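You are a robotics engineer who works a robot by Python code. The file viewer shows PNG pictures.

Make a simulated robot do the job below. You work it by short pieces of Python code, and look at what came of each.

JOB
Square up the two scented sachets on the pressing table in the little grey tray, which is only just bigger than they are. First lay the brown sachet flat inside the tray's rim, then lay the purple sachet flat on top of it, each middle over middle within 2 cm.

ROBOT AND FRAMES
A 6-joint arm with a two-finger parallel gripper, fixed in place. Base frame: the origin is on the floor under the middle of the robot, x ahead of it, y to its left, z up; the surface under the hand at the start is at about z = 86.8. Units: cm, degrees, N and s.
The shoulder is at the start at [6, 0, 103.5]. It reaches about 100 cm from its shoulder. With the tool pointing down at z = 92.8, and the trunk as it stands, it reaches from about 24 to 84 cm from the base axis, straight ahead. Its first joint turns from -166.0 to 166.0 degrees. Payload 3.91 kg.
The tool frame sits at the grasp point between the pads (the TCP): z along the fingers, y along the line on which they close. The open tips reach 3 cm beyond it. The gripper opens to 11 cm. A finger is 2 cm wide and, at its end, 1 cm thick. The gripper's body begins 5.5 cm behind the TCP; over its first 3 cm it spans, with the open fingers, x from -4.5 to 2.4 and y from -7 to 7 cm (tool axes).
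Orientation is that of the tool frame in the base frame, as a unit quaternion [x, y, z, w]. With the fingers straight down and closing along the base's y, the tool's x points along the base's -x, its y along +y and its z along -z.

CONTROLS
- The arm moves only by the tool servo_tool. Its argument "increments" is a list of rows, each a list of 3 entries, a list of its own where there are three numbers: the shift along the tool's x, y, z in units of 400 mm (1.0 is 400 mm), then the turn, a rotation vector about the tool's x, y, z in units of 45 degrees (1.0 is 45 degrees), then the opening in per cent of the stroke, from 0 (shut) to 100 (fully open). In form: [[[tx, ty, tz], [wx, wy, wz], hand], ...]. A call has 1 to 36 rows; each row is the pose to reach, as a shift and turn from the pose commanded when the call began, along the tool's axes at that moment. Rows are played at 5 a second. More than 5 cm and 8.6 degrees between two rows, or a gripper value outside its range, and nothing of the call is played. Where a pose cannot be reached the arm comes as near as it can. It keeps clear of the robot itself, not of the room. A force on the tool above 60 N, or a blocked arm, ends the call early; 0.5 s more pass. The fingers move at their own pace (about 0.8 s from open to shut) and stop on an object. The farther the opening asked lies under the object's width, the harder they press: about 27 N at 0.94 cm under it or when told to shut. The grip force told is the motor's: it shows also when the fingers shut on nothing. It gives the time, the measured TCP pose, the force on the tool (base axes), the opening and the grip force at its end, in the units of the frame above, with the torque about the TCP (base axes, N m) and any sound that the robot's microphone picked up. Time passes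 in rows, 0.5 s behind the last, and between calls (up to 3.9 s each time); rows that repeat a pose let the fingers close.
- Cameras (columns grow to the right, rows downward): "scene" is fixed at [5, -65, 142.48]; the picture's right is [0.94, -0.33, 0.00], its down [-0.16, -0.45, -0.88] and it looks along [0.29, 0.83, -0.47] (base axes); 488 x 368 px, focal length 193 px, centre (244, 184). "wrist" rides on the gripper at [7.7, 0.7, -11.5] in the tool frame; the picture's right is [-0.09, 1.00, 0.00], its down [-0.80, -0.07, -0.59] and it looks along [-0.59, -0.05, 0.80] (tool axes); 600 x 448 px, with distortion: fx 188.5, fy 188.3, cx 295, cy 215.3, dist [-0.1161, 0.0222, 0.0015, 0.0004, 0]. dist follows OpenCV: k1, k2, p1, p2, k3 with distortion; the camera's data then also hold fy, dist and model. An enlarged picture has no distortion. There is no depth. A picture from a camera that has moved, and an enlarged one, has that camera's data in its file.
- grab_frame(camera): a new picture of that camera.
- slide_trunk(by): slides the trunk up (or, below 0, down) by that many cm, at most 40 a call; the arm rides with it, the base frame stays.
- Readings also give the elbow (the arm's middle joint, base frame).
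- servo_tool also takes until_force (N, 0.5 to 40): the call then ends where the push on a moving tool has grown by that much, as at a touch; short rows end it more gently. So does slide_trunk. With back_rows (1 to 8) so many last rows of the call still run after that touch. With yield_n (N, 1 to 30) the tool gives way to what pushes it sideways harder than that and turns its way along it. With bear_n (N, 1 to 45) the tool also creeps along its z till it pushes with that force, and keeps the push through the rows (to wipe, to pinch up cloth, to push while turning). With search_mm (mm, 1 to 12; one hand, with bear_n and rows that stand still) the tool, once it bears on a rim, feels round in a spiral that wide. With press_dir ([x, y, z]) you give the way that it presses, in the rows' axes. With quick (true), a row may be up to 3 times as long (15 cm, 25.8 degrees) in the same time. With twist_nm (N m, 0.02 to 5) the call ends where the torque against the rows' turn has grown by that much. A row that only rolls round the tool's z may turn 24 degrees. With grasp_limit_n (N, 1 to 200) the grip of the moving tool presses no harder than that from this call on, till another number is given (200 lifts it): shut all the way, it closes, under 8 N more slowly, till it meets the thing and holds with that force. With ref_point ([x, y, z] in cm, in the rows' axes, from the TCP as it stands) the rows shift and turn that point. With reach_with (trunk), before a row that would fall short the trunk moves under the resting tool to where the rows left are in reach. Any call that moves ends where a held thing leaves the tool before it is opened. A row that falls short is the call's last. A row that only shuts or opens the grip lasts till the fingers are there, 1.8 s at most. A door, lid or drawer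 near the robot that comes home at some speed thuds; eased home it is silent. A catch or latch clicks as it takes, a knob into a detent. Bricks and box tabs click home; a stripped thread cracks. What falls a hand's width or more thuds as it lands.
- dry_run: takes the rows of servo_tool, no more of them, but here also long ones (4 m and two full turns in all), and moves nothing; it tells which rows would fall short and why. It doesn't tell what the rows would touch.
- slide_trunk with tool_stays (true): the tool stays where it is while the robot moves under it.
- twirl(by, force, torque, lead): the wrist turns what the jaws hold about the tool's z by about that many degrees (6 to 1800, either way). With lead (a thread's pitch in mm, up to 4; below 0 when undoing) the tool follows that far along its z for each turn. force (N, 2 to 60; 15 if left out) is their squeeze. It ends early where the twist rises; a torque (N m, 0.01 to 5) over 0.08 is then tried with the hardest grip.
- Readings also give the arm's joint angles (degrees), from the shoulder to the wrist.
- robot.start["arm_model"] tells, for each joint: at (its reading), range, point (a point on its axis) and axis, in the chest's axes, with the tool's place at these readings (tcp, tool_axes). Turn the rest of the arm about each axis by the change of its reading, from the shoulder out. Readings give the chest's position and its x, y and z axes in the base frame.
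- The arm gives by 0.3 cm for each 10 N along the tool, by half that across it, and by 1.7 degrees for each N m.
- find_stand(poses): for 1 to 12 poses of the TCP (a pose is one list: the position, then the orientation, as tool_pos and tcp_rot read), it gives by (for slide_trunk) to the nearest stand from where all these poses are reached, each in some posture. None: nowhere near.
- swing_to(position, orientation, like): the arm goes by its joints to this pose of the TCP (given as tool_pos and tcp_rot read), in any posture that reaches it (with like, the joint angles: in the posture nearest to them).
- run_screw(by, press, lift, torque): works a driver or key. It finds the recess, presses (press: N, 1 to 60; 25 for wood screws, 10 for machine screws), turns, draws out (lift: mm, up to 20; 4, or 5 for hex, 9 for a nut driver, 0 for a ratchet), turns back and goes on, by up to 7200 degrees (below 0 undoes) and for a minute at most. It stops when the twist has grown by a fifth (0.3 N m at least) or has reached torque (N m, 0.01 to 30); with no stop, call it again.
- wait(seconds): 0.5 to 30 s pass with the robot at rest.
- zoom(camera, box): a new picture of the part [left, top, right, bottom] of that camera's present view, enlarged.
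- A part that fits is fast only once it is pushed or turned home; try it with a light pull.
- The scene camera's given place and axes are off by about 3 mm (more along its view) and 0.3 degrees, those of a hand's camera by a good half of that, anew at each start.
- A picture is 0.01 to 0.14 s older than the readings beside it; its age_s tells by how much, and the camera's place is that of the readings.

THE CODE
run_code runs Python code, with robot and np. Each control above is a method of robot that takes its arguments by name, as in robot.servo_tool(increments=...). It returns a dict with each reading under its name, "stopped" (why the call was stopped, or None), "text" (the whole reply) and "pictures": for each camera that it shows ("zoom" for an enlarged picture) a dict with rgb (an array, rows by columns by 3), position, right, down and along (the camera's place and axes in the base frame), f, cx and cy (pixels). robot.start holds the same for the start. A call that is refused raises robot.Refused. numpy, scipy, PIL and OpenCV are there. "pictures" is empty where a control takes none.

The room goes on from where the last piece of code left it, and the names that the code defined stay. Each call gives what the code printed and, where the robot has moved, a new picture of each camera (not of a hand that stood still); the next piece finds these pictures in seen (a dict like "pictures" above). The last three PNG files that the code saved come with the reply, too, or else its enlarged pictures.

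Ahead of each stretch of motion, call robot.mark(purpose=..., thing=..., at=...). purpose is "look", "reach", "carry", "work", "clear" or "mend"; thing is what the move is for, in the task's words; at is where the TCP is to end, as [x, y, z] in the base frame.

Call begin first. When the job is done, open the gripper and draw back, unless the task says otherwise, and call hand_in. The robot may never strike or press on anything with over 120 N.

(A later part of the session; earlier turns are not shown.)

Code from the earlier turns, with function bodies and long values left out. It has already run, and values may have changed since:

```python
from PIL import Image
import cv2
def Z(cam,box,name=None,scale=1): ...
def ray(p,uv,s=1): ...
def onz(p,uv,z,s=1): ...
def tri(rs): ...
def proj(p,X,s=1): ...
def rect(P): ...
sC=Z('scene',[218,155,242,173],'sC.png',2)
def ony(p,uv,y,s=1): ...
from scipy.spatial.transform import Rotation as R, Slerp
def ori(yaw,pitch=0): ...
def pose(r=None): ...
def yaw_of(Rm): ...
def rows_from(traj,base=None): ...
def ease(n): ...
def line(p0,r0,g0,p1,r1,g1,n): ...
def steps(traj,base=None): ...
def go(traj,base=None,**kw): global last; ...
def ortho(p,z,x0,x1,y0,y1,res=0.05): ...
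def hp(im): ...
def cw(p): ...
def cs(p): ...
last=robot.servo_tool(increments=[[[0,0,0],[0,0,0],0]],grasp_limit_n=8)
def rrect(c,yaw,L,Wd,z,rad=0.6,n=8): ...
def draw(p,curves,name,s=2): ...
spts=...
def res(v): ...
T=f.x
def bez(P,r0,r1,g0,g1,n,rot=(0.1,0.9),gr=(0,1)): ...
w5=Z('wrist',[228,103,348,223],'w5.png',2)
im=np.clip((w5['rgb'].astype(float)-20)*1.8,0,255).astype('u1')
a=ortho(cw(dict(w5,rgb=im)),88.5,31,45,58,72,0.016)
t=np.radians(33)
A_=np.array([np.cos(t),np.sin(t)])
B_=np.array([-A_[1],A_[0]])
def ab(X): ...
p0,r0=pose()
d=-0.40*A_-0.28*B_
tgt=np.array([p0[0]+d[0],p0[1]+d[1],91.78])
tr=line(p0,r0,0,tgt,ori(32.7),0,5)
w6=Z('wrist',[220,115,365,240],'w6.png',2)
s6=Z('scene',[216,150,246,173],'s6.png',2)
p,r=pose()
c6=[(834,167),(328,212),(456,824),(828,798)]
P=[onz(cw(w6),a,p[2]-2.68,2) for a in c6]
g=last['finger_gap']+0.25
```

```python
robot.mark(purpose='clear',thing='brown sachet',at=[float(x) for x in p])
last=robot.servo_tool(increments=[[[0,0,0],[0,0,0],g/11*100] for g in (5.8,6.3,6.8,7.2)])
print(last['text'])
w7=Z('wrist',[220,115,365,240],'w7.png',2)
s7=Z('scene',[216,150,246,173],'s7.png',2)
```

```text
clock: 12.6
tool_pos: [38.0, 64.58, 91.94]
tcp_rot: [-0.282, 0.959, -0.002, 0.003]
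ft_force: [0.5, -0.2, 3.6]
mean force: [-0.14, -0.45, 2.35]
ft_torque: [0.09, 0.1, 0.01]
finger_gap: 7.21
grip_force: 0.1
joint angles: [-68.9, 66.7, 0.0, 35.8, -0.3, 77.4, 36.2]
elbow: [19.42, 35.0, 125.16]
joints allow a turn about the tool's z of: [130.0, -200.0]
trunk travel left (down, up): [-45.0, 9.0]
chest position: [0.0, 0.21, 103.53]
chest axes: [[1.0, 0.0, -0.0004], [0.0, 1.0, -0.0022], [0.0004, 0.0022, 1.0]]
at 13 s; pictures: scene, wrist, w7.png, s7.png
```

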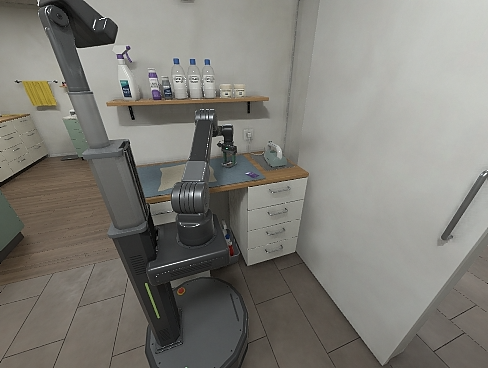

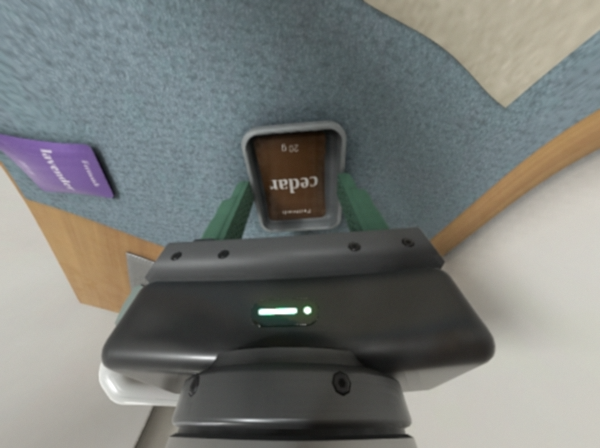

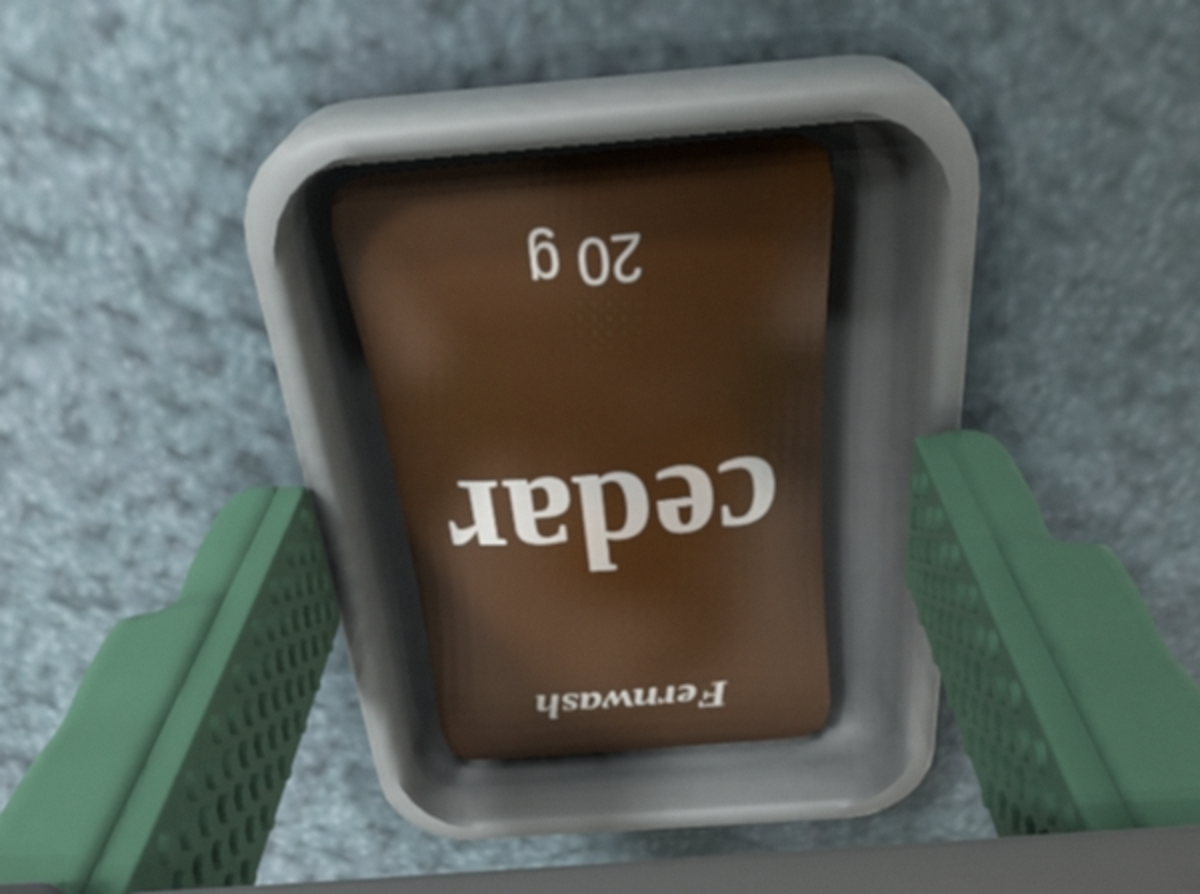

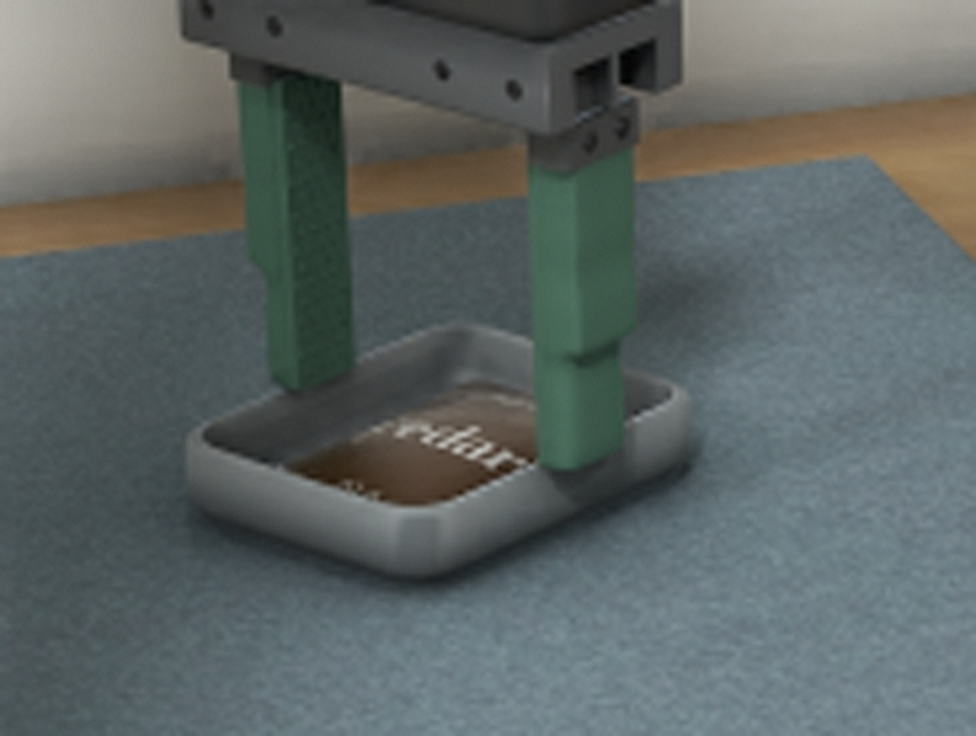

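```python
p0,r0=pose()
tgt=np.array([47.55,43.12,90.0])
tr=bez([p0,p0+[0,0,9],tgt+[0,0,9],tgt+[0,0,9],tgt],r0,ori(110.3),7.2,8.0,19,rot=(0.12,0.84),gr=(0.25,0.6))
print(steps(tr))
for q,s,g in tr: print(q,round(yaw_of(s)%360,1),round(g,1))
print(robot.dry_run(increments=rows_from(tr))['text'])
wp=Z('wrist',[0,120,130,215],'wp.png',2)
```

```text
(np.float64(2.6), np.float64(7.06), 19)
[38.   64.57 92.18] 32.8 7.2
[38.04 64.49 92.87] 32.8 7.2
[38.2  64.14 93.91] 35.1 7.2
[38.56 63.32 95.09] 39.3 7.2
[39.15 61.99 96.18] 44.5 7.2
[39.92 60.26 97.08] 50.4 7.4
[40.82 58.24 97.76] 56.8 7.5
[41.81 56.03 98.23] 63.6 7.6
[42.84 53.69 98.5 ] 70.7 7.7
[43.9  51.32 98.56] 77.7 7.8
[44.94 48.98 98.38] 84.7 8.0
[45.93 46.77 97.89] 91.2 8.0
[46.77 44.87 96.89] 97.3 8.0
[47.3  43.68 95.29] 102.6 8.0
[47.49 43.25 93.53] 107.0 8.0
[47.54 43.14 92.05] 110.3 8.0
[47.55 43.12 90.93] 110.3 8.0
[47.55 43.12 90.24] 110.3 8.0
[47.55 43.12 90.  ] 110.3 8.0
every row is in reach
at 13 s; pictures: scene, wrist, wp.png
```

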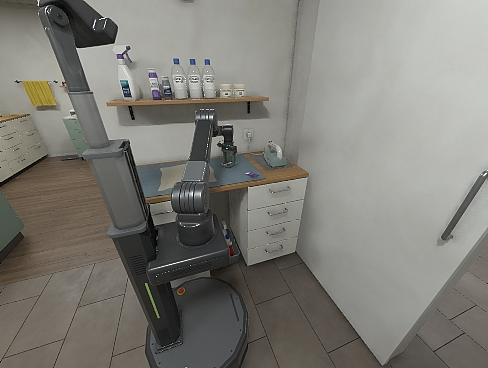

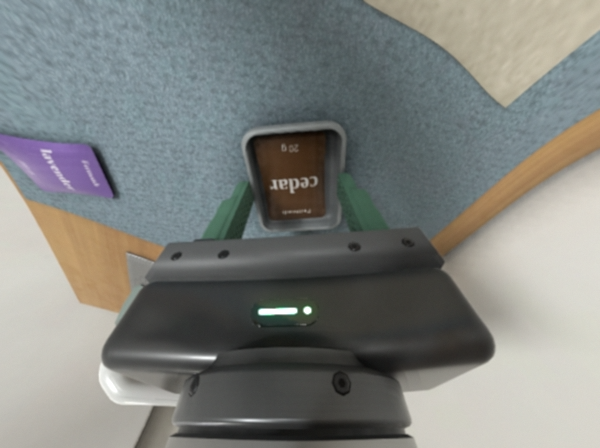

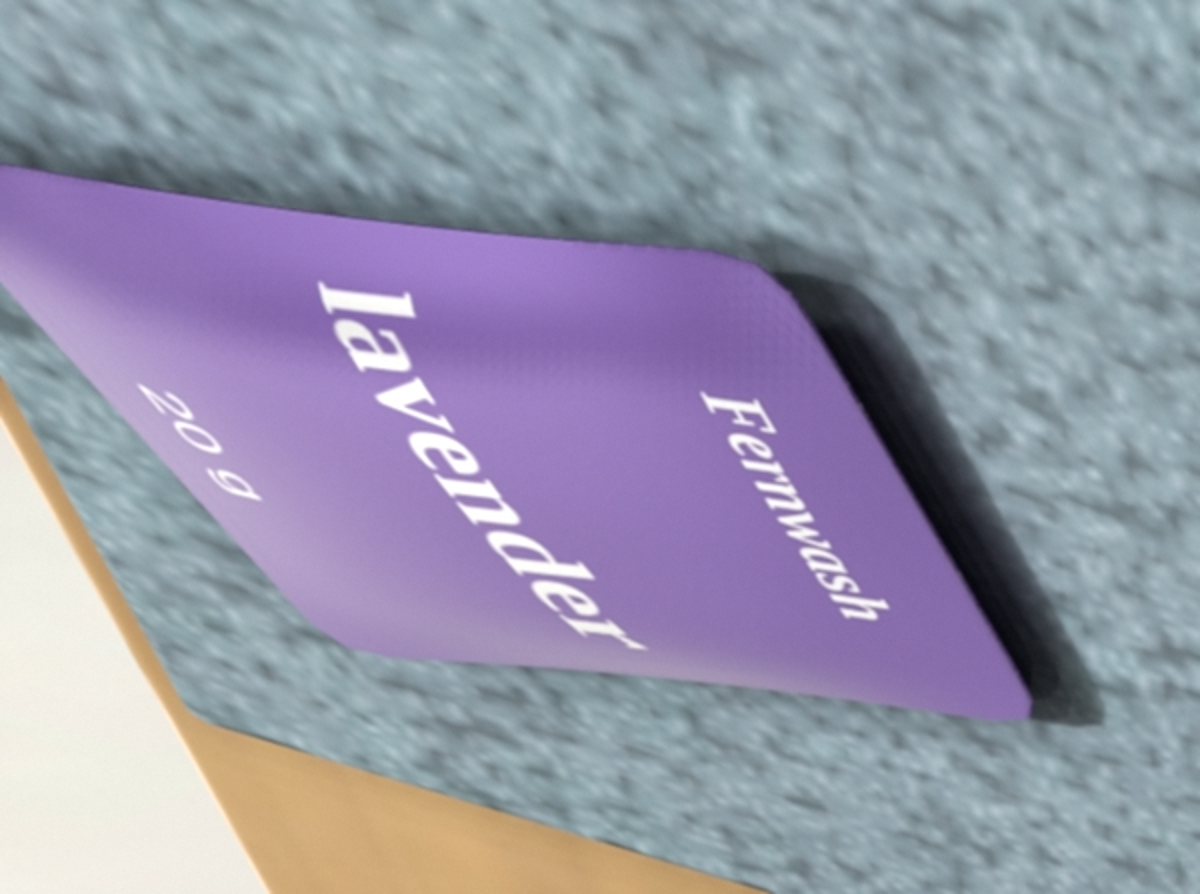

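```python
M=[([26.43,44.7,117.31],[0.001,1.0,-0.001,0.0]),([33.29,47.67,96.11],[-0.258,0.966,0.001,-0.003]),([32.92,47.93,89.95],[-0.259,0.966,-0.001,0.0]),([38.31,65.03,93.65],[-0.282,0.959,0.002,0.002]),([38.18,64.47,91.78],[-0.283,0.959,-0.003,0.0])]
M=[(np.array(a),R.from_quat(b)) for a,b in M]
G=[([33.3,47.9,96.0],ori(30)),([33.0,47.83,89.88],ori(29.9)),([38.2,65,93.6],ori(33)),([38.13,64.58,91.78],ori(32.7))]
est=[]
for i in range(len(M)):
    p,r=M[i]
    for j in range(i,len(G)):
        dp=M[j][1].inv().apply(np.array(G[j][0])-M[j][0]); dr=M[j][1].inv()*G[j][1]
        p=p+r.apply(dp); r=r*dr
    est.append((p,r)); print(p,np.degrees((ori(32.8).inv()*r).as_rotvec()))
cmd=(np.mean([e[0] for e in est[1:]],0),R.concatenate([e[1] for e in est[1:]]).mean()); print(cmd[0])
def go2(tr,**kw):
    global cmd
    r=go(tr,base=cmd,**kw); cmd=(np.array(tr[-1][0]),tr[-1][1]); return r
p0,r0=cmd
tgt=np.array([47.55,43.12,90.0])
tr=bez([p0,p0+[0,0,10],tgt+[0,0,9],tgt+[0,0,9],tgt],r0,ori(110.3),7.2,8.0,19,rot=(0.14,0.82),gr=(0.25,0.6))
print(steps(tr,cmd))
robot.mark(purpose='reach',thing='purple sachet',at=[float(x) for x in tgt])
go2(tr)
w8=Z('wrist',[215,130,375,250],'w8.png',2)
s8=Z('scene',[218,152,266,188],'s8.png',2)
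```

```text
[38.14 64.66 91.61] [ 0.26 -0.04 -0.1 ]
[38.13 64.43 91.69] [ 0.05  0.25 -0.01]
[38.02 64.54 91.73] [ 0.16  0.28 -0.13]
[38.13 64.58 91.78] [0.  0.  0.1]
[38.18 64.47 91.78] [ 0.33  0.1  -0.08]
[38.11 64.5  91.75]
(np.float64(2.63), np.float64(7.47), 19)
clock: 16.8
tool_pos: [47.57, 43.29, 89.95]
tcp_rot: [0.821, -0.57, 0.002, 0.002]
ft_force: [0.8, -0.2, 0.9]
ft_torque: [0.0, 0.0, 0.0]
finger_gap: 7.92
grip_force: 0.1
joint angles: [-52.4, 52.8, 0.0, 68.4, -0.2, 58.8, -57.8]
elbow: [24.78, 24.64, 133.54]
joints allow a turn about the tool's z of: [230.0, -110.0]
trunk travel left (down, up): [-45.0, 9.0]
chest position: [0.03, 0.23, 103.41]
chest axes: [[1.0, 0.0, -0.0009], [0.0, 1.0, -0.0018], [0.0009, 0.0018, 1.0]]
yaw -249.54
at 17 s; pictures: scene, wrist, w8.png, s8.png
```

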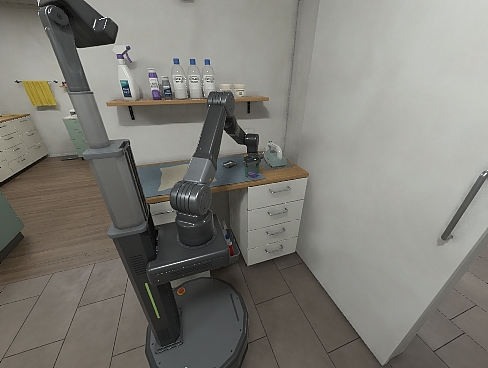

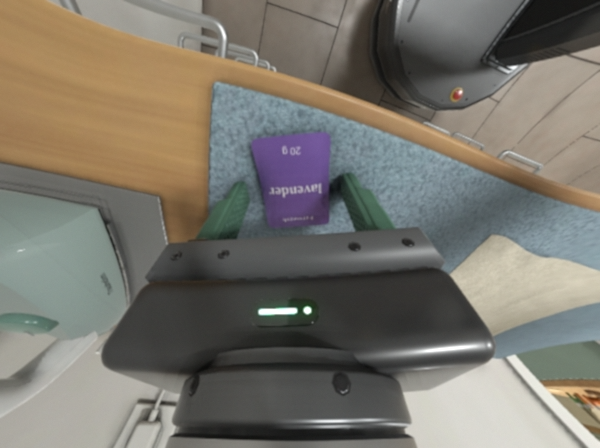

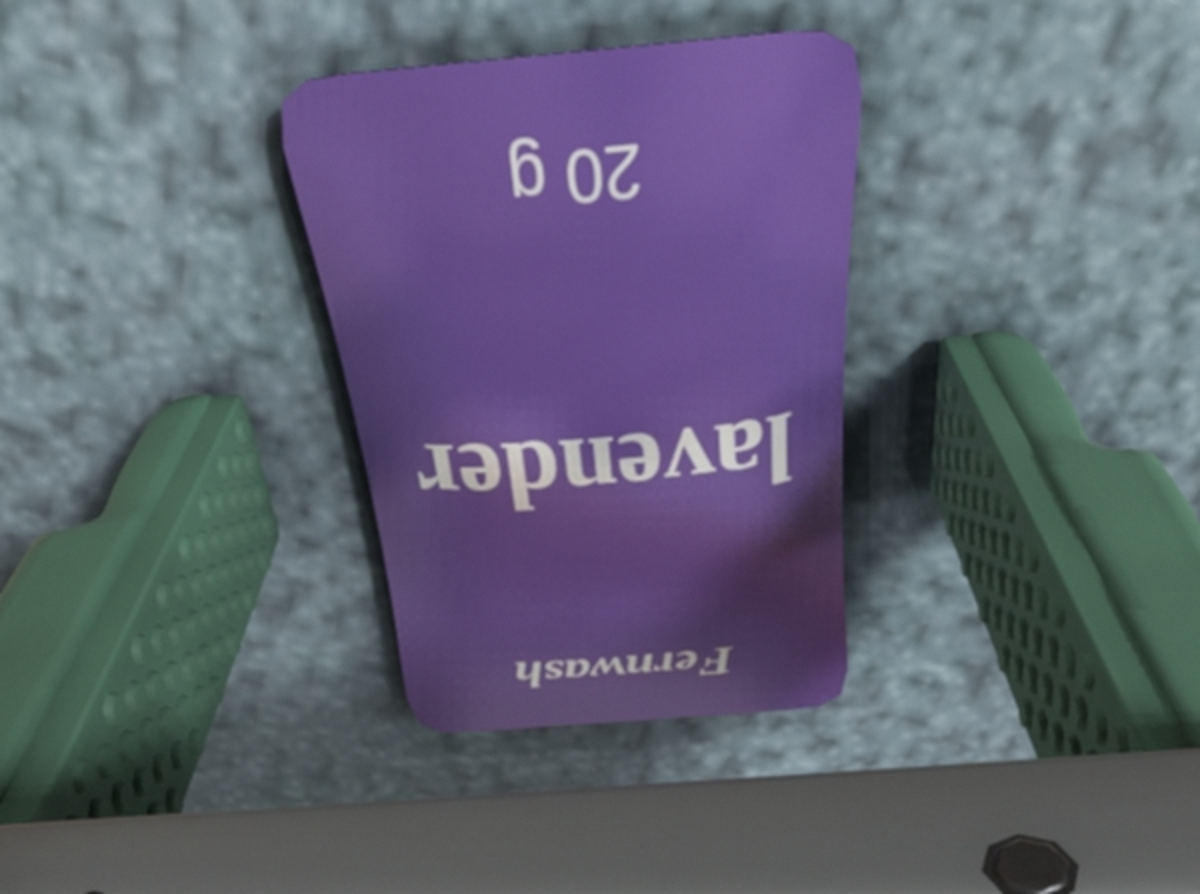

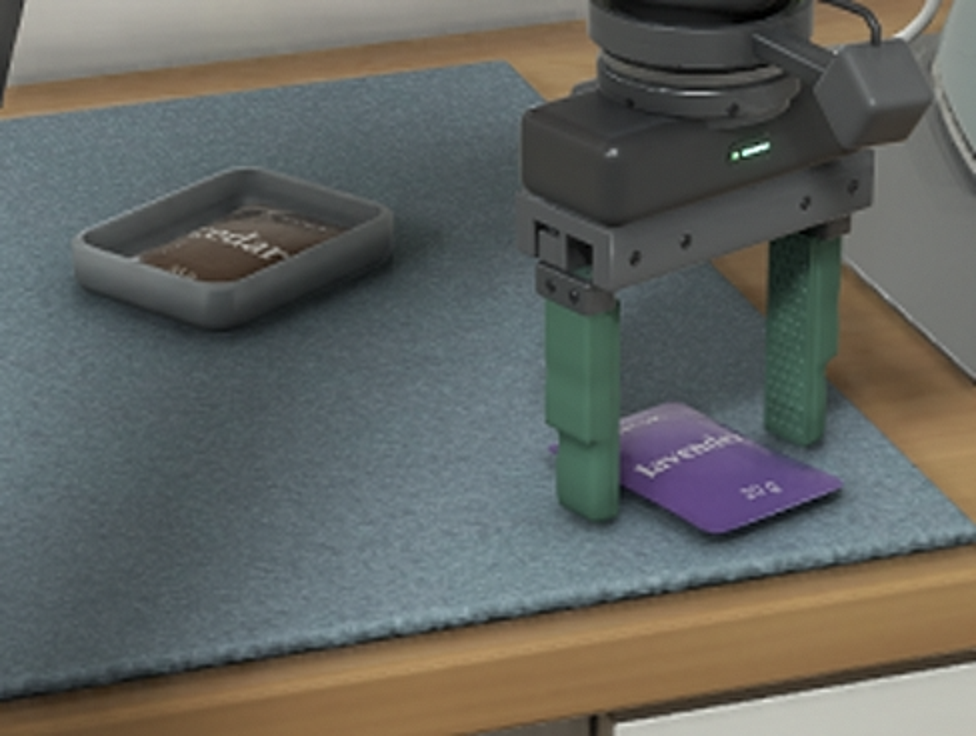

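```python
robot.mark(purpose='reach',thing='purple sachet',at=[47.55,43.2,89.97])
last=robot.servo_tool(increments=[[[0,0,0],[0,0,0],0]],grasp_limit_n=8)
print(last['text'])
w9=Z('wrist',[215,130,375,250],'w9.png',2)
```

```text
clock: 19.1
tool_pos: [47.49, 43.34, 89.94]
tcp_rot: [0.821, -0.571, -0.001, 0.0]
ft_force: [1.0, 0.3, 0.4]
mean force: [0.06, 0.17, 0.12]
ft_torque: [0.01, -0.02, 0.02]
finger_gap: 5.59
grip_force: 5.3
joint angles: [-52.4, 52.7, 0.0, 68.4, 0.1, 58.8, -58.1]
elbow: [24.83, 24.87, 133.48]
joints allow a turn about the tool's z of: [230.0, -110.0]
trunk travel left (down, up): [-45.0, 9.0]
chest position: [0.02, 0.22, 103.41]
chest axes: [[1.0, 0.0, -0.0009], [0.0, 1.0, -0.0017], [0.0009, 0.0017, 1.0]]
at 19 s; pictures: scene, wrist, w9.png
```

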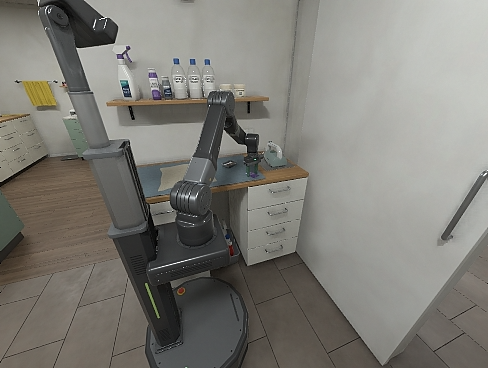

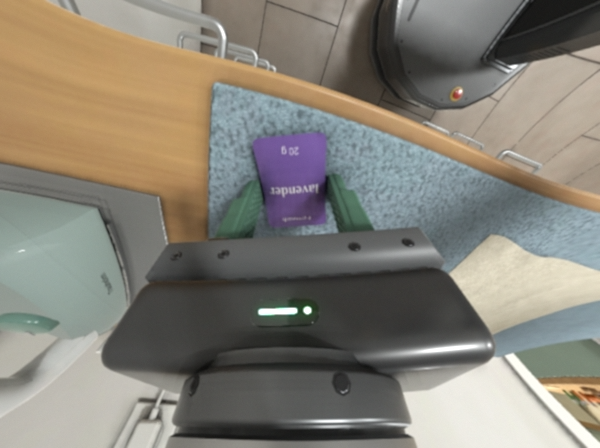

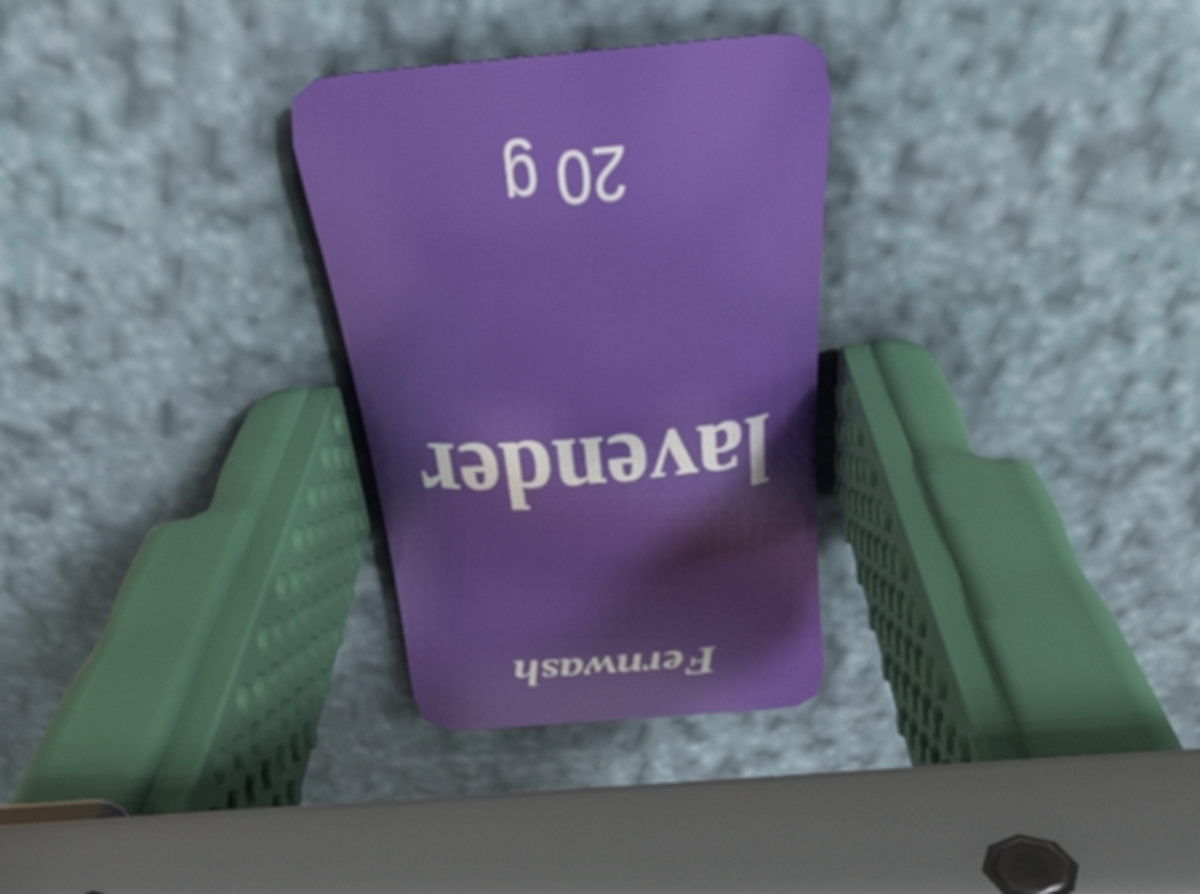

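```python
cmd=(cmd[0]+[0,0.08,-0.02],cmd[1])
p0,r0=cmd
tgt=np.array([38.31,64.82,92.13])
tr=bez([p0,p0+[0,0,9],tgt+[0,0,7],tgt+[0,0,7],tgt],r0,ori(32.7),0,0,20,rot=(0.14,0.82))
print(steps(tr,cmd))
robot.mark(purpose='carry',thing='purple sachet',at=[float(x) for x in tgt])
go2(tr,grasp_limit_n=6)
w10=Z('wrist',[220,115,365,240],'w10.png',2)
s10=Z('scene',[216,150,246,173],'s10.png',2)
```

```text
(np.float64(2.37), np.float64(7.12), 20)
clock: 23.4
tool_pos: [38.26, 64.93, 92.14]
tcp_rot: [-0.284, 0.959, 0.0, 0.001]
ft_force: [-0.7, -0.2, 0.0]
ft_torque: [0.02, 0.01, 0.03]
finger_gap: 5.39
grip_force: 5.0
joint angles: [-68.7, 66.7, 0.0, 35.1, -0.1, 77.8, 35.8]
elbow: [19.74, 34.68, 125.17]
joints allow a turn about the tool's z of: [130.0, -200.0]
trunk travel left (down, up): [-45.0, 9.0]
chest position: [-0.05, 0.3, 103.55]
chest axes: [[1.0, 0.0, -0.0005], [0.0, 1.0, -0.0026], [0.0005, 0.0026, 1.0]]
yaw 32.99
at 23 s; pictures: scene, wrist, w10.png, s10.png
```

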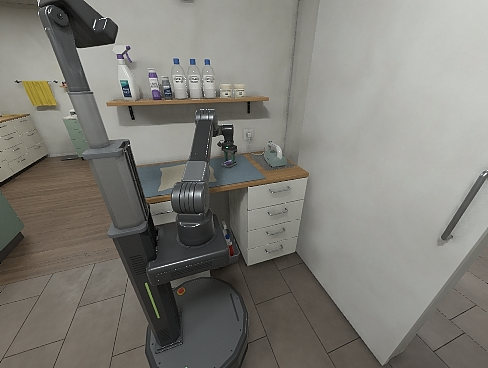

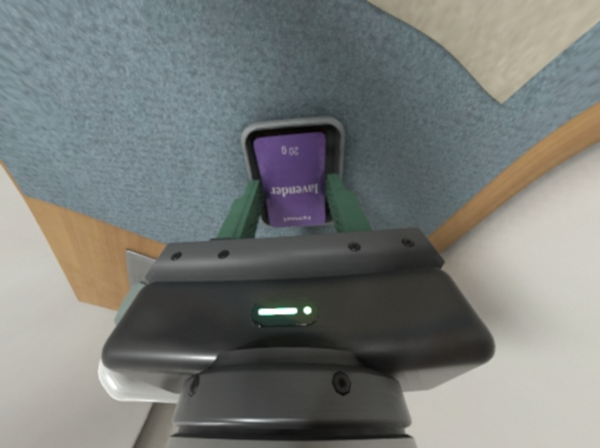

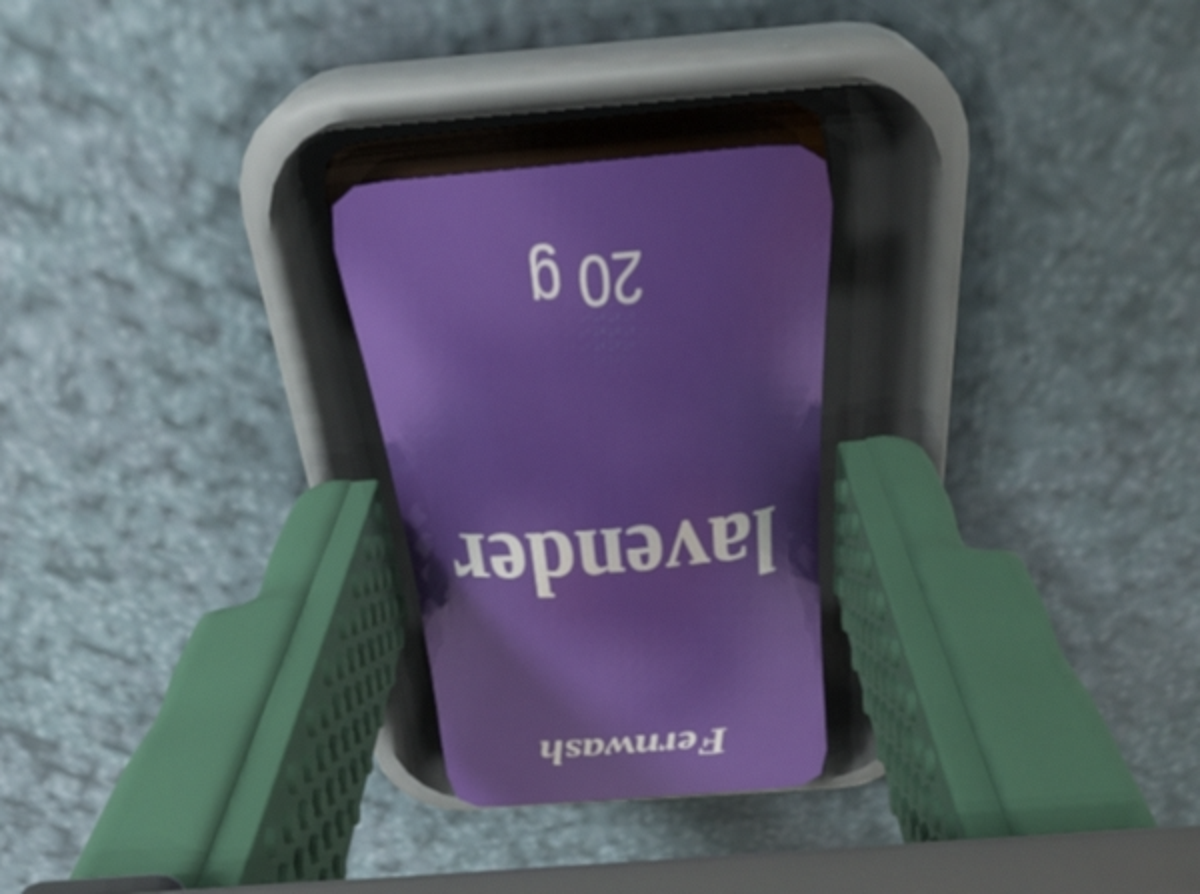

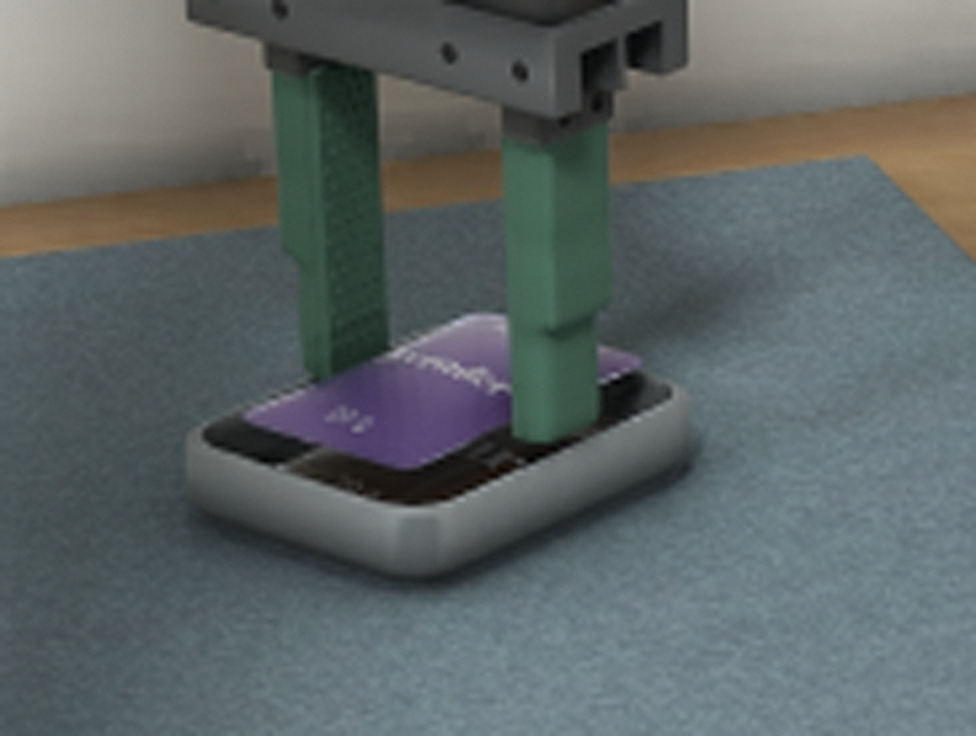

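```python
p,r=pose()
c=[(832,141),(326,188),(452,808),(826,783)]
P=[onz(cw(w10),a,p[2]-2.68,2) for a in c]; print('purple',[ab(x) for x in P],ab(np.mean(P,0)))
for z in (88.6,88.8):
    print('z',z)
    for k,l in {'near in':[(400,121),(600,103),(800,88)],'R in':[(271,220),(300,350),(328,470)],'L in':[(940,170),(936,300),(930,420)],'far out':[(455,810),(840,787)]}.items():
        print(k,np.mean([ab(onz(cw(w10),uv,z,2)) for uv in l],0))
print('brown near corners',[ab(onz(cw(w10),uv,87.6,2)) for uv in ((826,103),(322,152))])
Pb=[onz(cw(w7),a,87.6,2) for a in [(833,135),(326,183),(450,762),(831,733)]]; print('brown before',[ab(x) for x in Pb],ab(np.mean(Pb,0)))
for k,l in {'near in':[(400,158),(600,142),(800,126)],'R in':[(275,255),(302,380)],'L in':[(948,200),(944,320)],'far out':[(470,839),(850,818)]}.items():
    print(k,np.mean([ab(onz(cw(w7),uv,88.75,2)) for uv in l],0))
```

```text
purple [array([-4.67,  2.48]), array([-4.69, -2.79]), array([ 3.86, -2.91]), array([3.89, 2.47])] [-0.4  -0.19]
z 88.6
near in [-5.07  0.11]
R in [-2.69 -3.72]
L in [-2.6   3.82]
far out [ 4.66 -0.14]
z 88.8
near in [-5.11  0.12]
R in [-2.76 -3.67]
L in [-2.67  3.78]
far out [ 4.5  -0.14]
brown near corners [array([-4.66,  2.66]), array([-4.66, -3.19])]
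brown before [array([-4.51,  2.68]), array([-4.53, -3.17]), array([ 4.07, -3.2 ]), array([4.02, 2.71])] [-0.24 -0.25]
near in [-4.93  0.07]
R in [-3.37 -3.65]
L in [-3.34  3.79]
far out [ 4.72 -0.01]
at 23 s; pictures: none, as the robot has not moved
```

```python
p0,r0=cmd
end=np.array([35.5,58.5,101.0])
tr=[(p0,r0,g) for g in (5.8,6.3,6.8,7.0,7.0)]
tr+=bez([p0,p0+[0,0,7],end],r0,r0,7.0,11,9,gr=(0.3,1.0))
print(steps(tr,cmd))
robot.mark(purpose='clear',thing='purple sachet',at=[float(x) for x in end])
go2(tr)
s11=Z('scene',[216,153,244,174],'s11.png',2)
W=robot.grab_frame(camera='wrist')['pictures']['wrist']
u=proj(W,[38,64.8,88.5]); print(u)
w11=Z('wrist',[int(u[0]-60),int(u[1]-45),int(u[0]+60),int(u[1]+45)],'w11.png',2)
```

```text
(np.float64(2.08), np.float64(0.0), 14)
clock: 26.9
tool_pos: [35.22, 58.45, 101.02]
tcp_rot: [-0.284, 0.959, 0.001, 0.002]
ft_force: [0.1, 0.6, 0.4]
ft_torque: [-0.03, -0.03, -0.03]
finger_gap: 10.98
grip_force: 0.2
joint angles: [-69.0, 51.5, 0.0, 50.7, -0.1, 77.4, 36.1]
elbow: [16.94, 28.42, 134.28]
joints allow a turn about the tool's z of: [130.0, -200.0]
trunk travel left (down, up): [-45.0, 9.0]
chest position: [0.06, 0.33, 103.37]
chest axes: [[1.0, 0.0, -0.0003], [0.0, 1.0, -0.0021], [0.0003, 0.0021, 1.0]]
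yaw 32.99
[324.64 189.4 ]
at 27 s; pictures: scene, wrist, s11.png, w11.png
```

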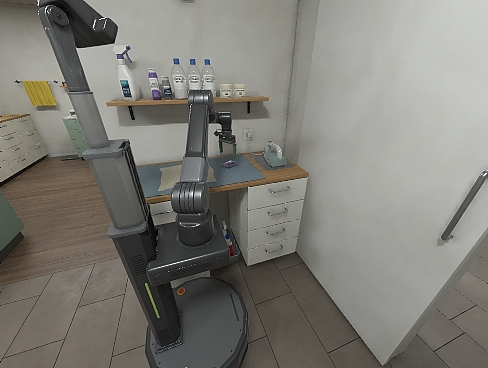

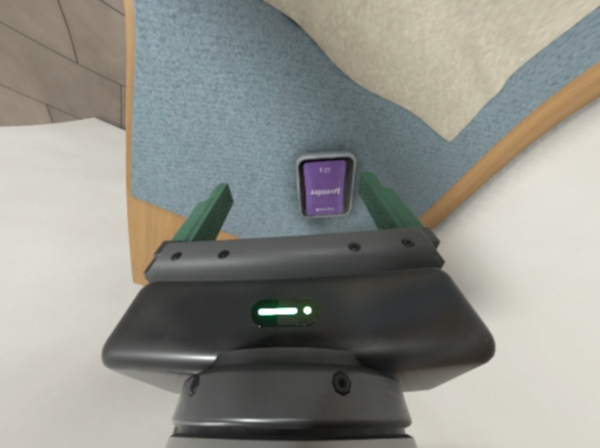

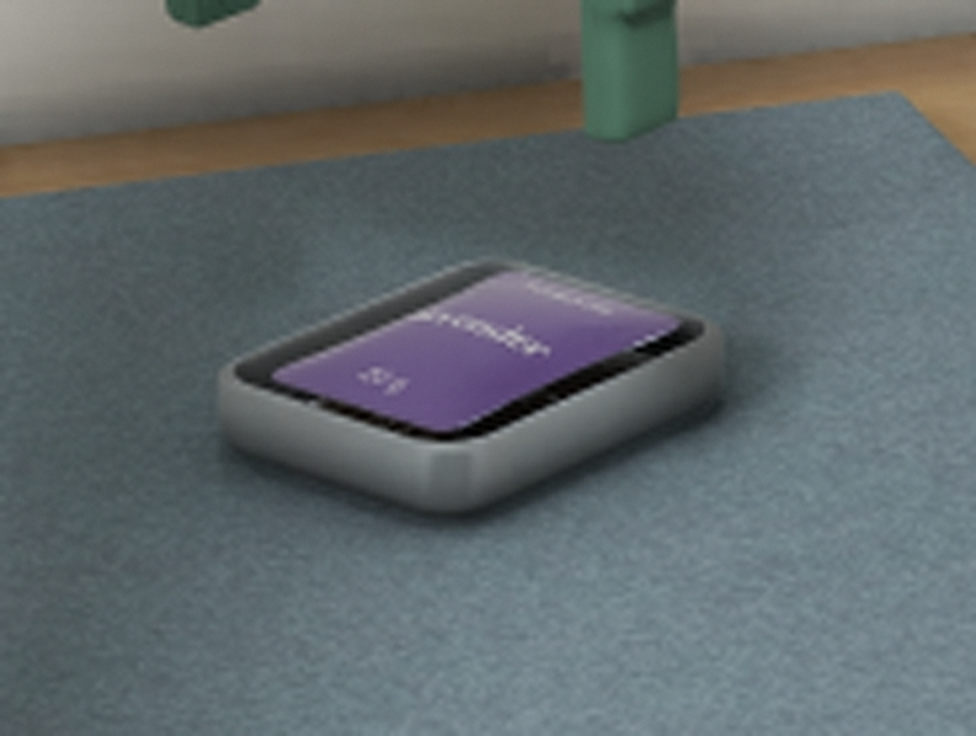

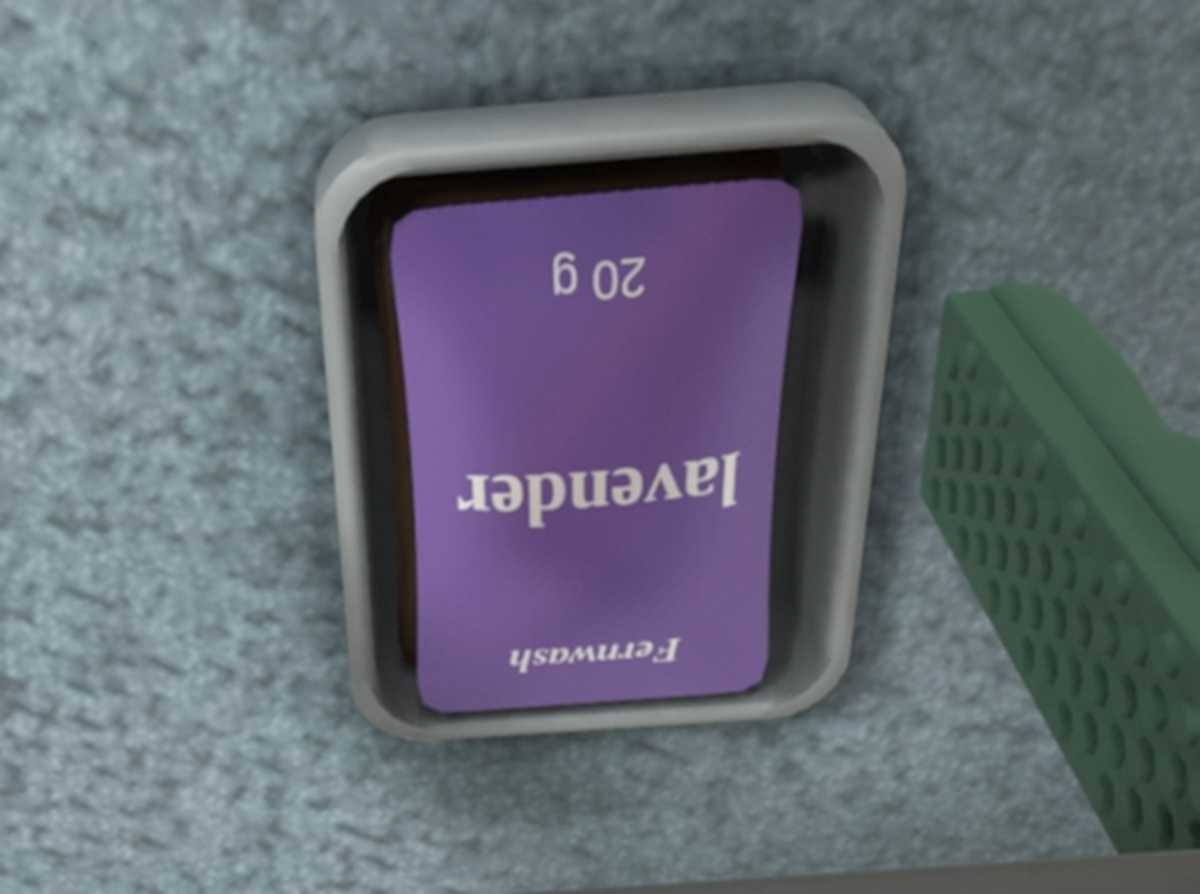

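```python
cwp=[(805,175),(388,212),(420,714),(765,690)]; csp=[(263,379),(440,437),(692,318),(507,266)]
P=[]
for a,b in zip(cwp,csp):
    X,r=tri([ray(cw(w11),a,2),ray(cs(s11),b,2)]); P.append(X); print(X,r,ab(X))
rect(P); print('purple',ab(np.mean(P,0)))
for k,l in {'near in':[(450,173),(600,161),(760,149)],'R in':[(340,250),(355,450),(372,660)],'L in':[(880,200),(856,430),(832,650)],'far out':[(450,739),(760,719)]}.items():
    print(k,np.mean([ab(onz(cw(w11),uv,88.75,2)) for uv in l],0))
print('brown edge',[ab(onz(cw(w11),uv,87.6,2)) for uv in ((378,250),(403,655))])
sE=Z('scene',[130,40,310,200],'sE.png',2)
```

```text
[32.95 65.07 88.51] [0.07, 0.07] [-4.37  2.92]
[35.95 60.29 88.57] [0.01, 0.01] [-4.45 -2.72]
[43.22 64.96 88.69] [0.05, 0.05] [ 4.19 -2.77]
[40.11 69.73 88.66] [0.01, 0.01] [4.18 2.93]
 centre [38.06 65.01 88.61] len [5.64, 8.64, 5.7, 8.55] ang [-57.9, 32.7, 123.1, -146.9]
purple [-0.11  0.09]
near in [-4.96  0.19]
R in [-0.67 -3.45]
L in [-0.41  3.94]
far out [4.69 0.29]
brown edge [array([-3.51, -2.9 ]), array([ 3.69, -2.95])]
at 27 s; pictures: sE.png
```

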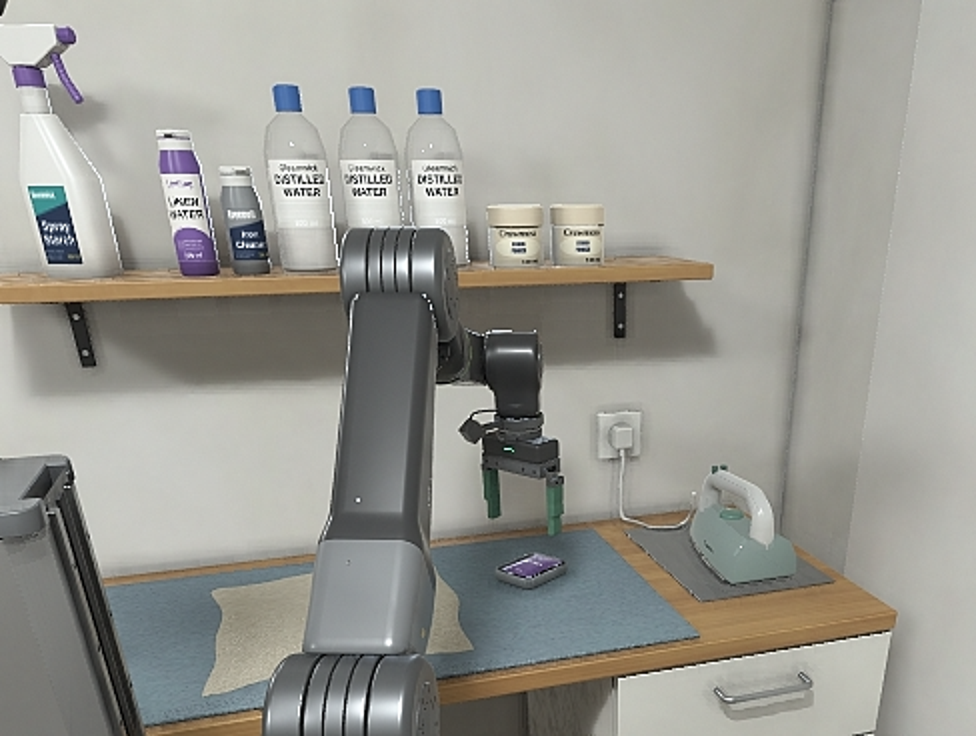

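Request:
hand_in()

```text
Handed in.
```

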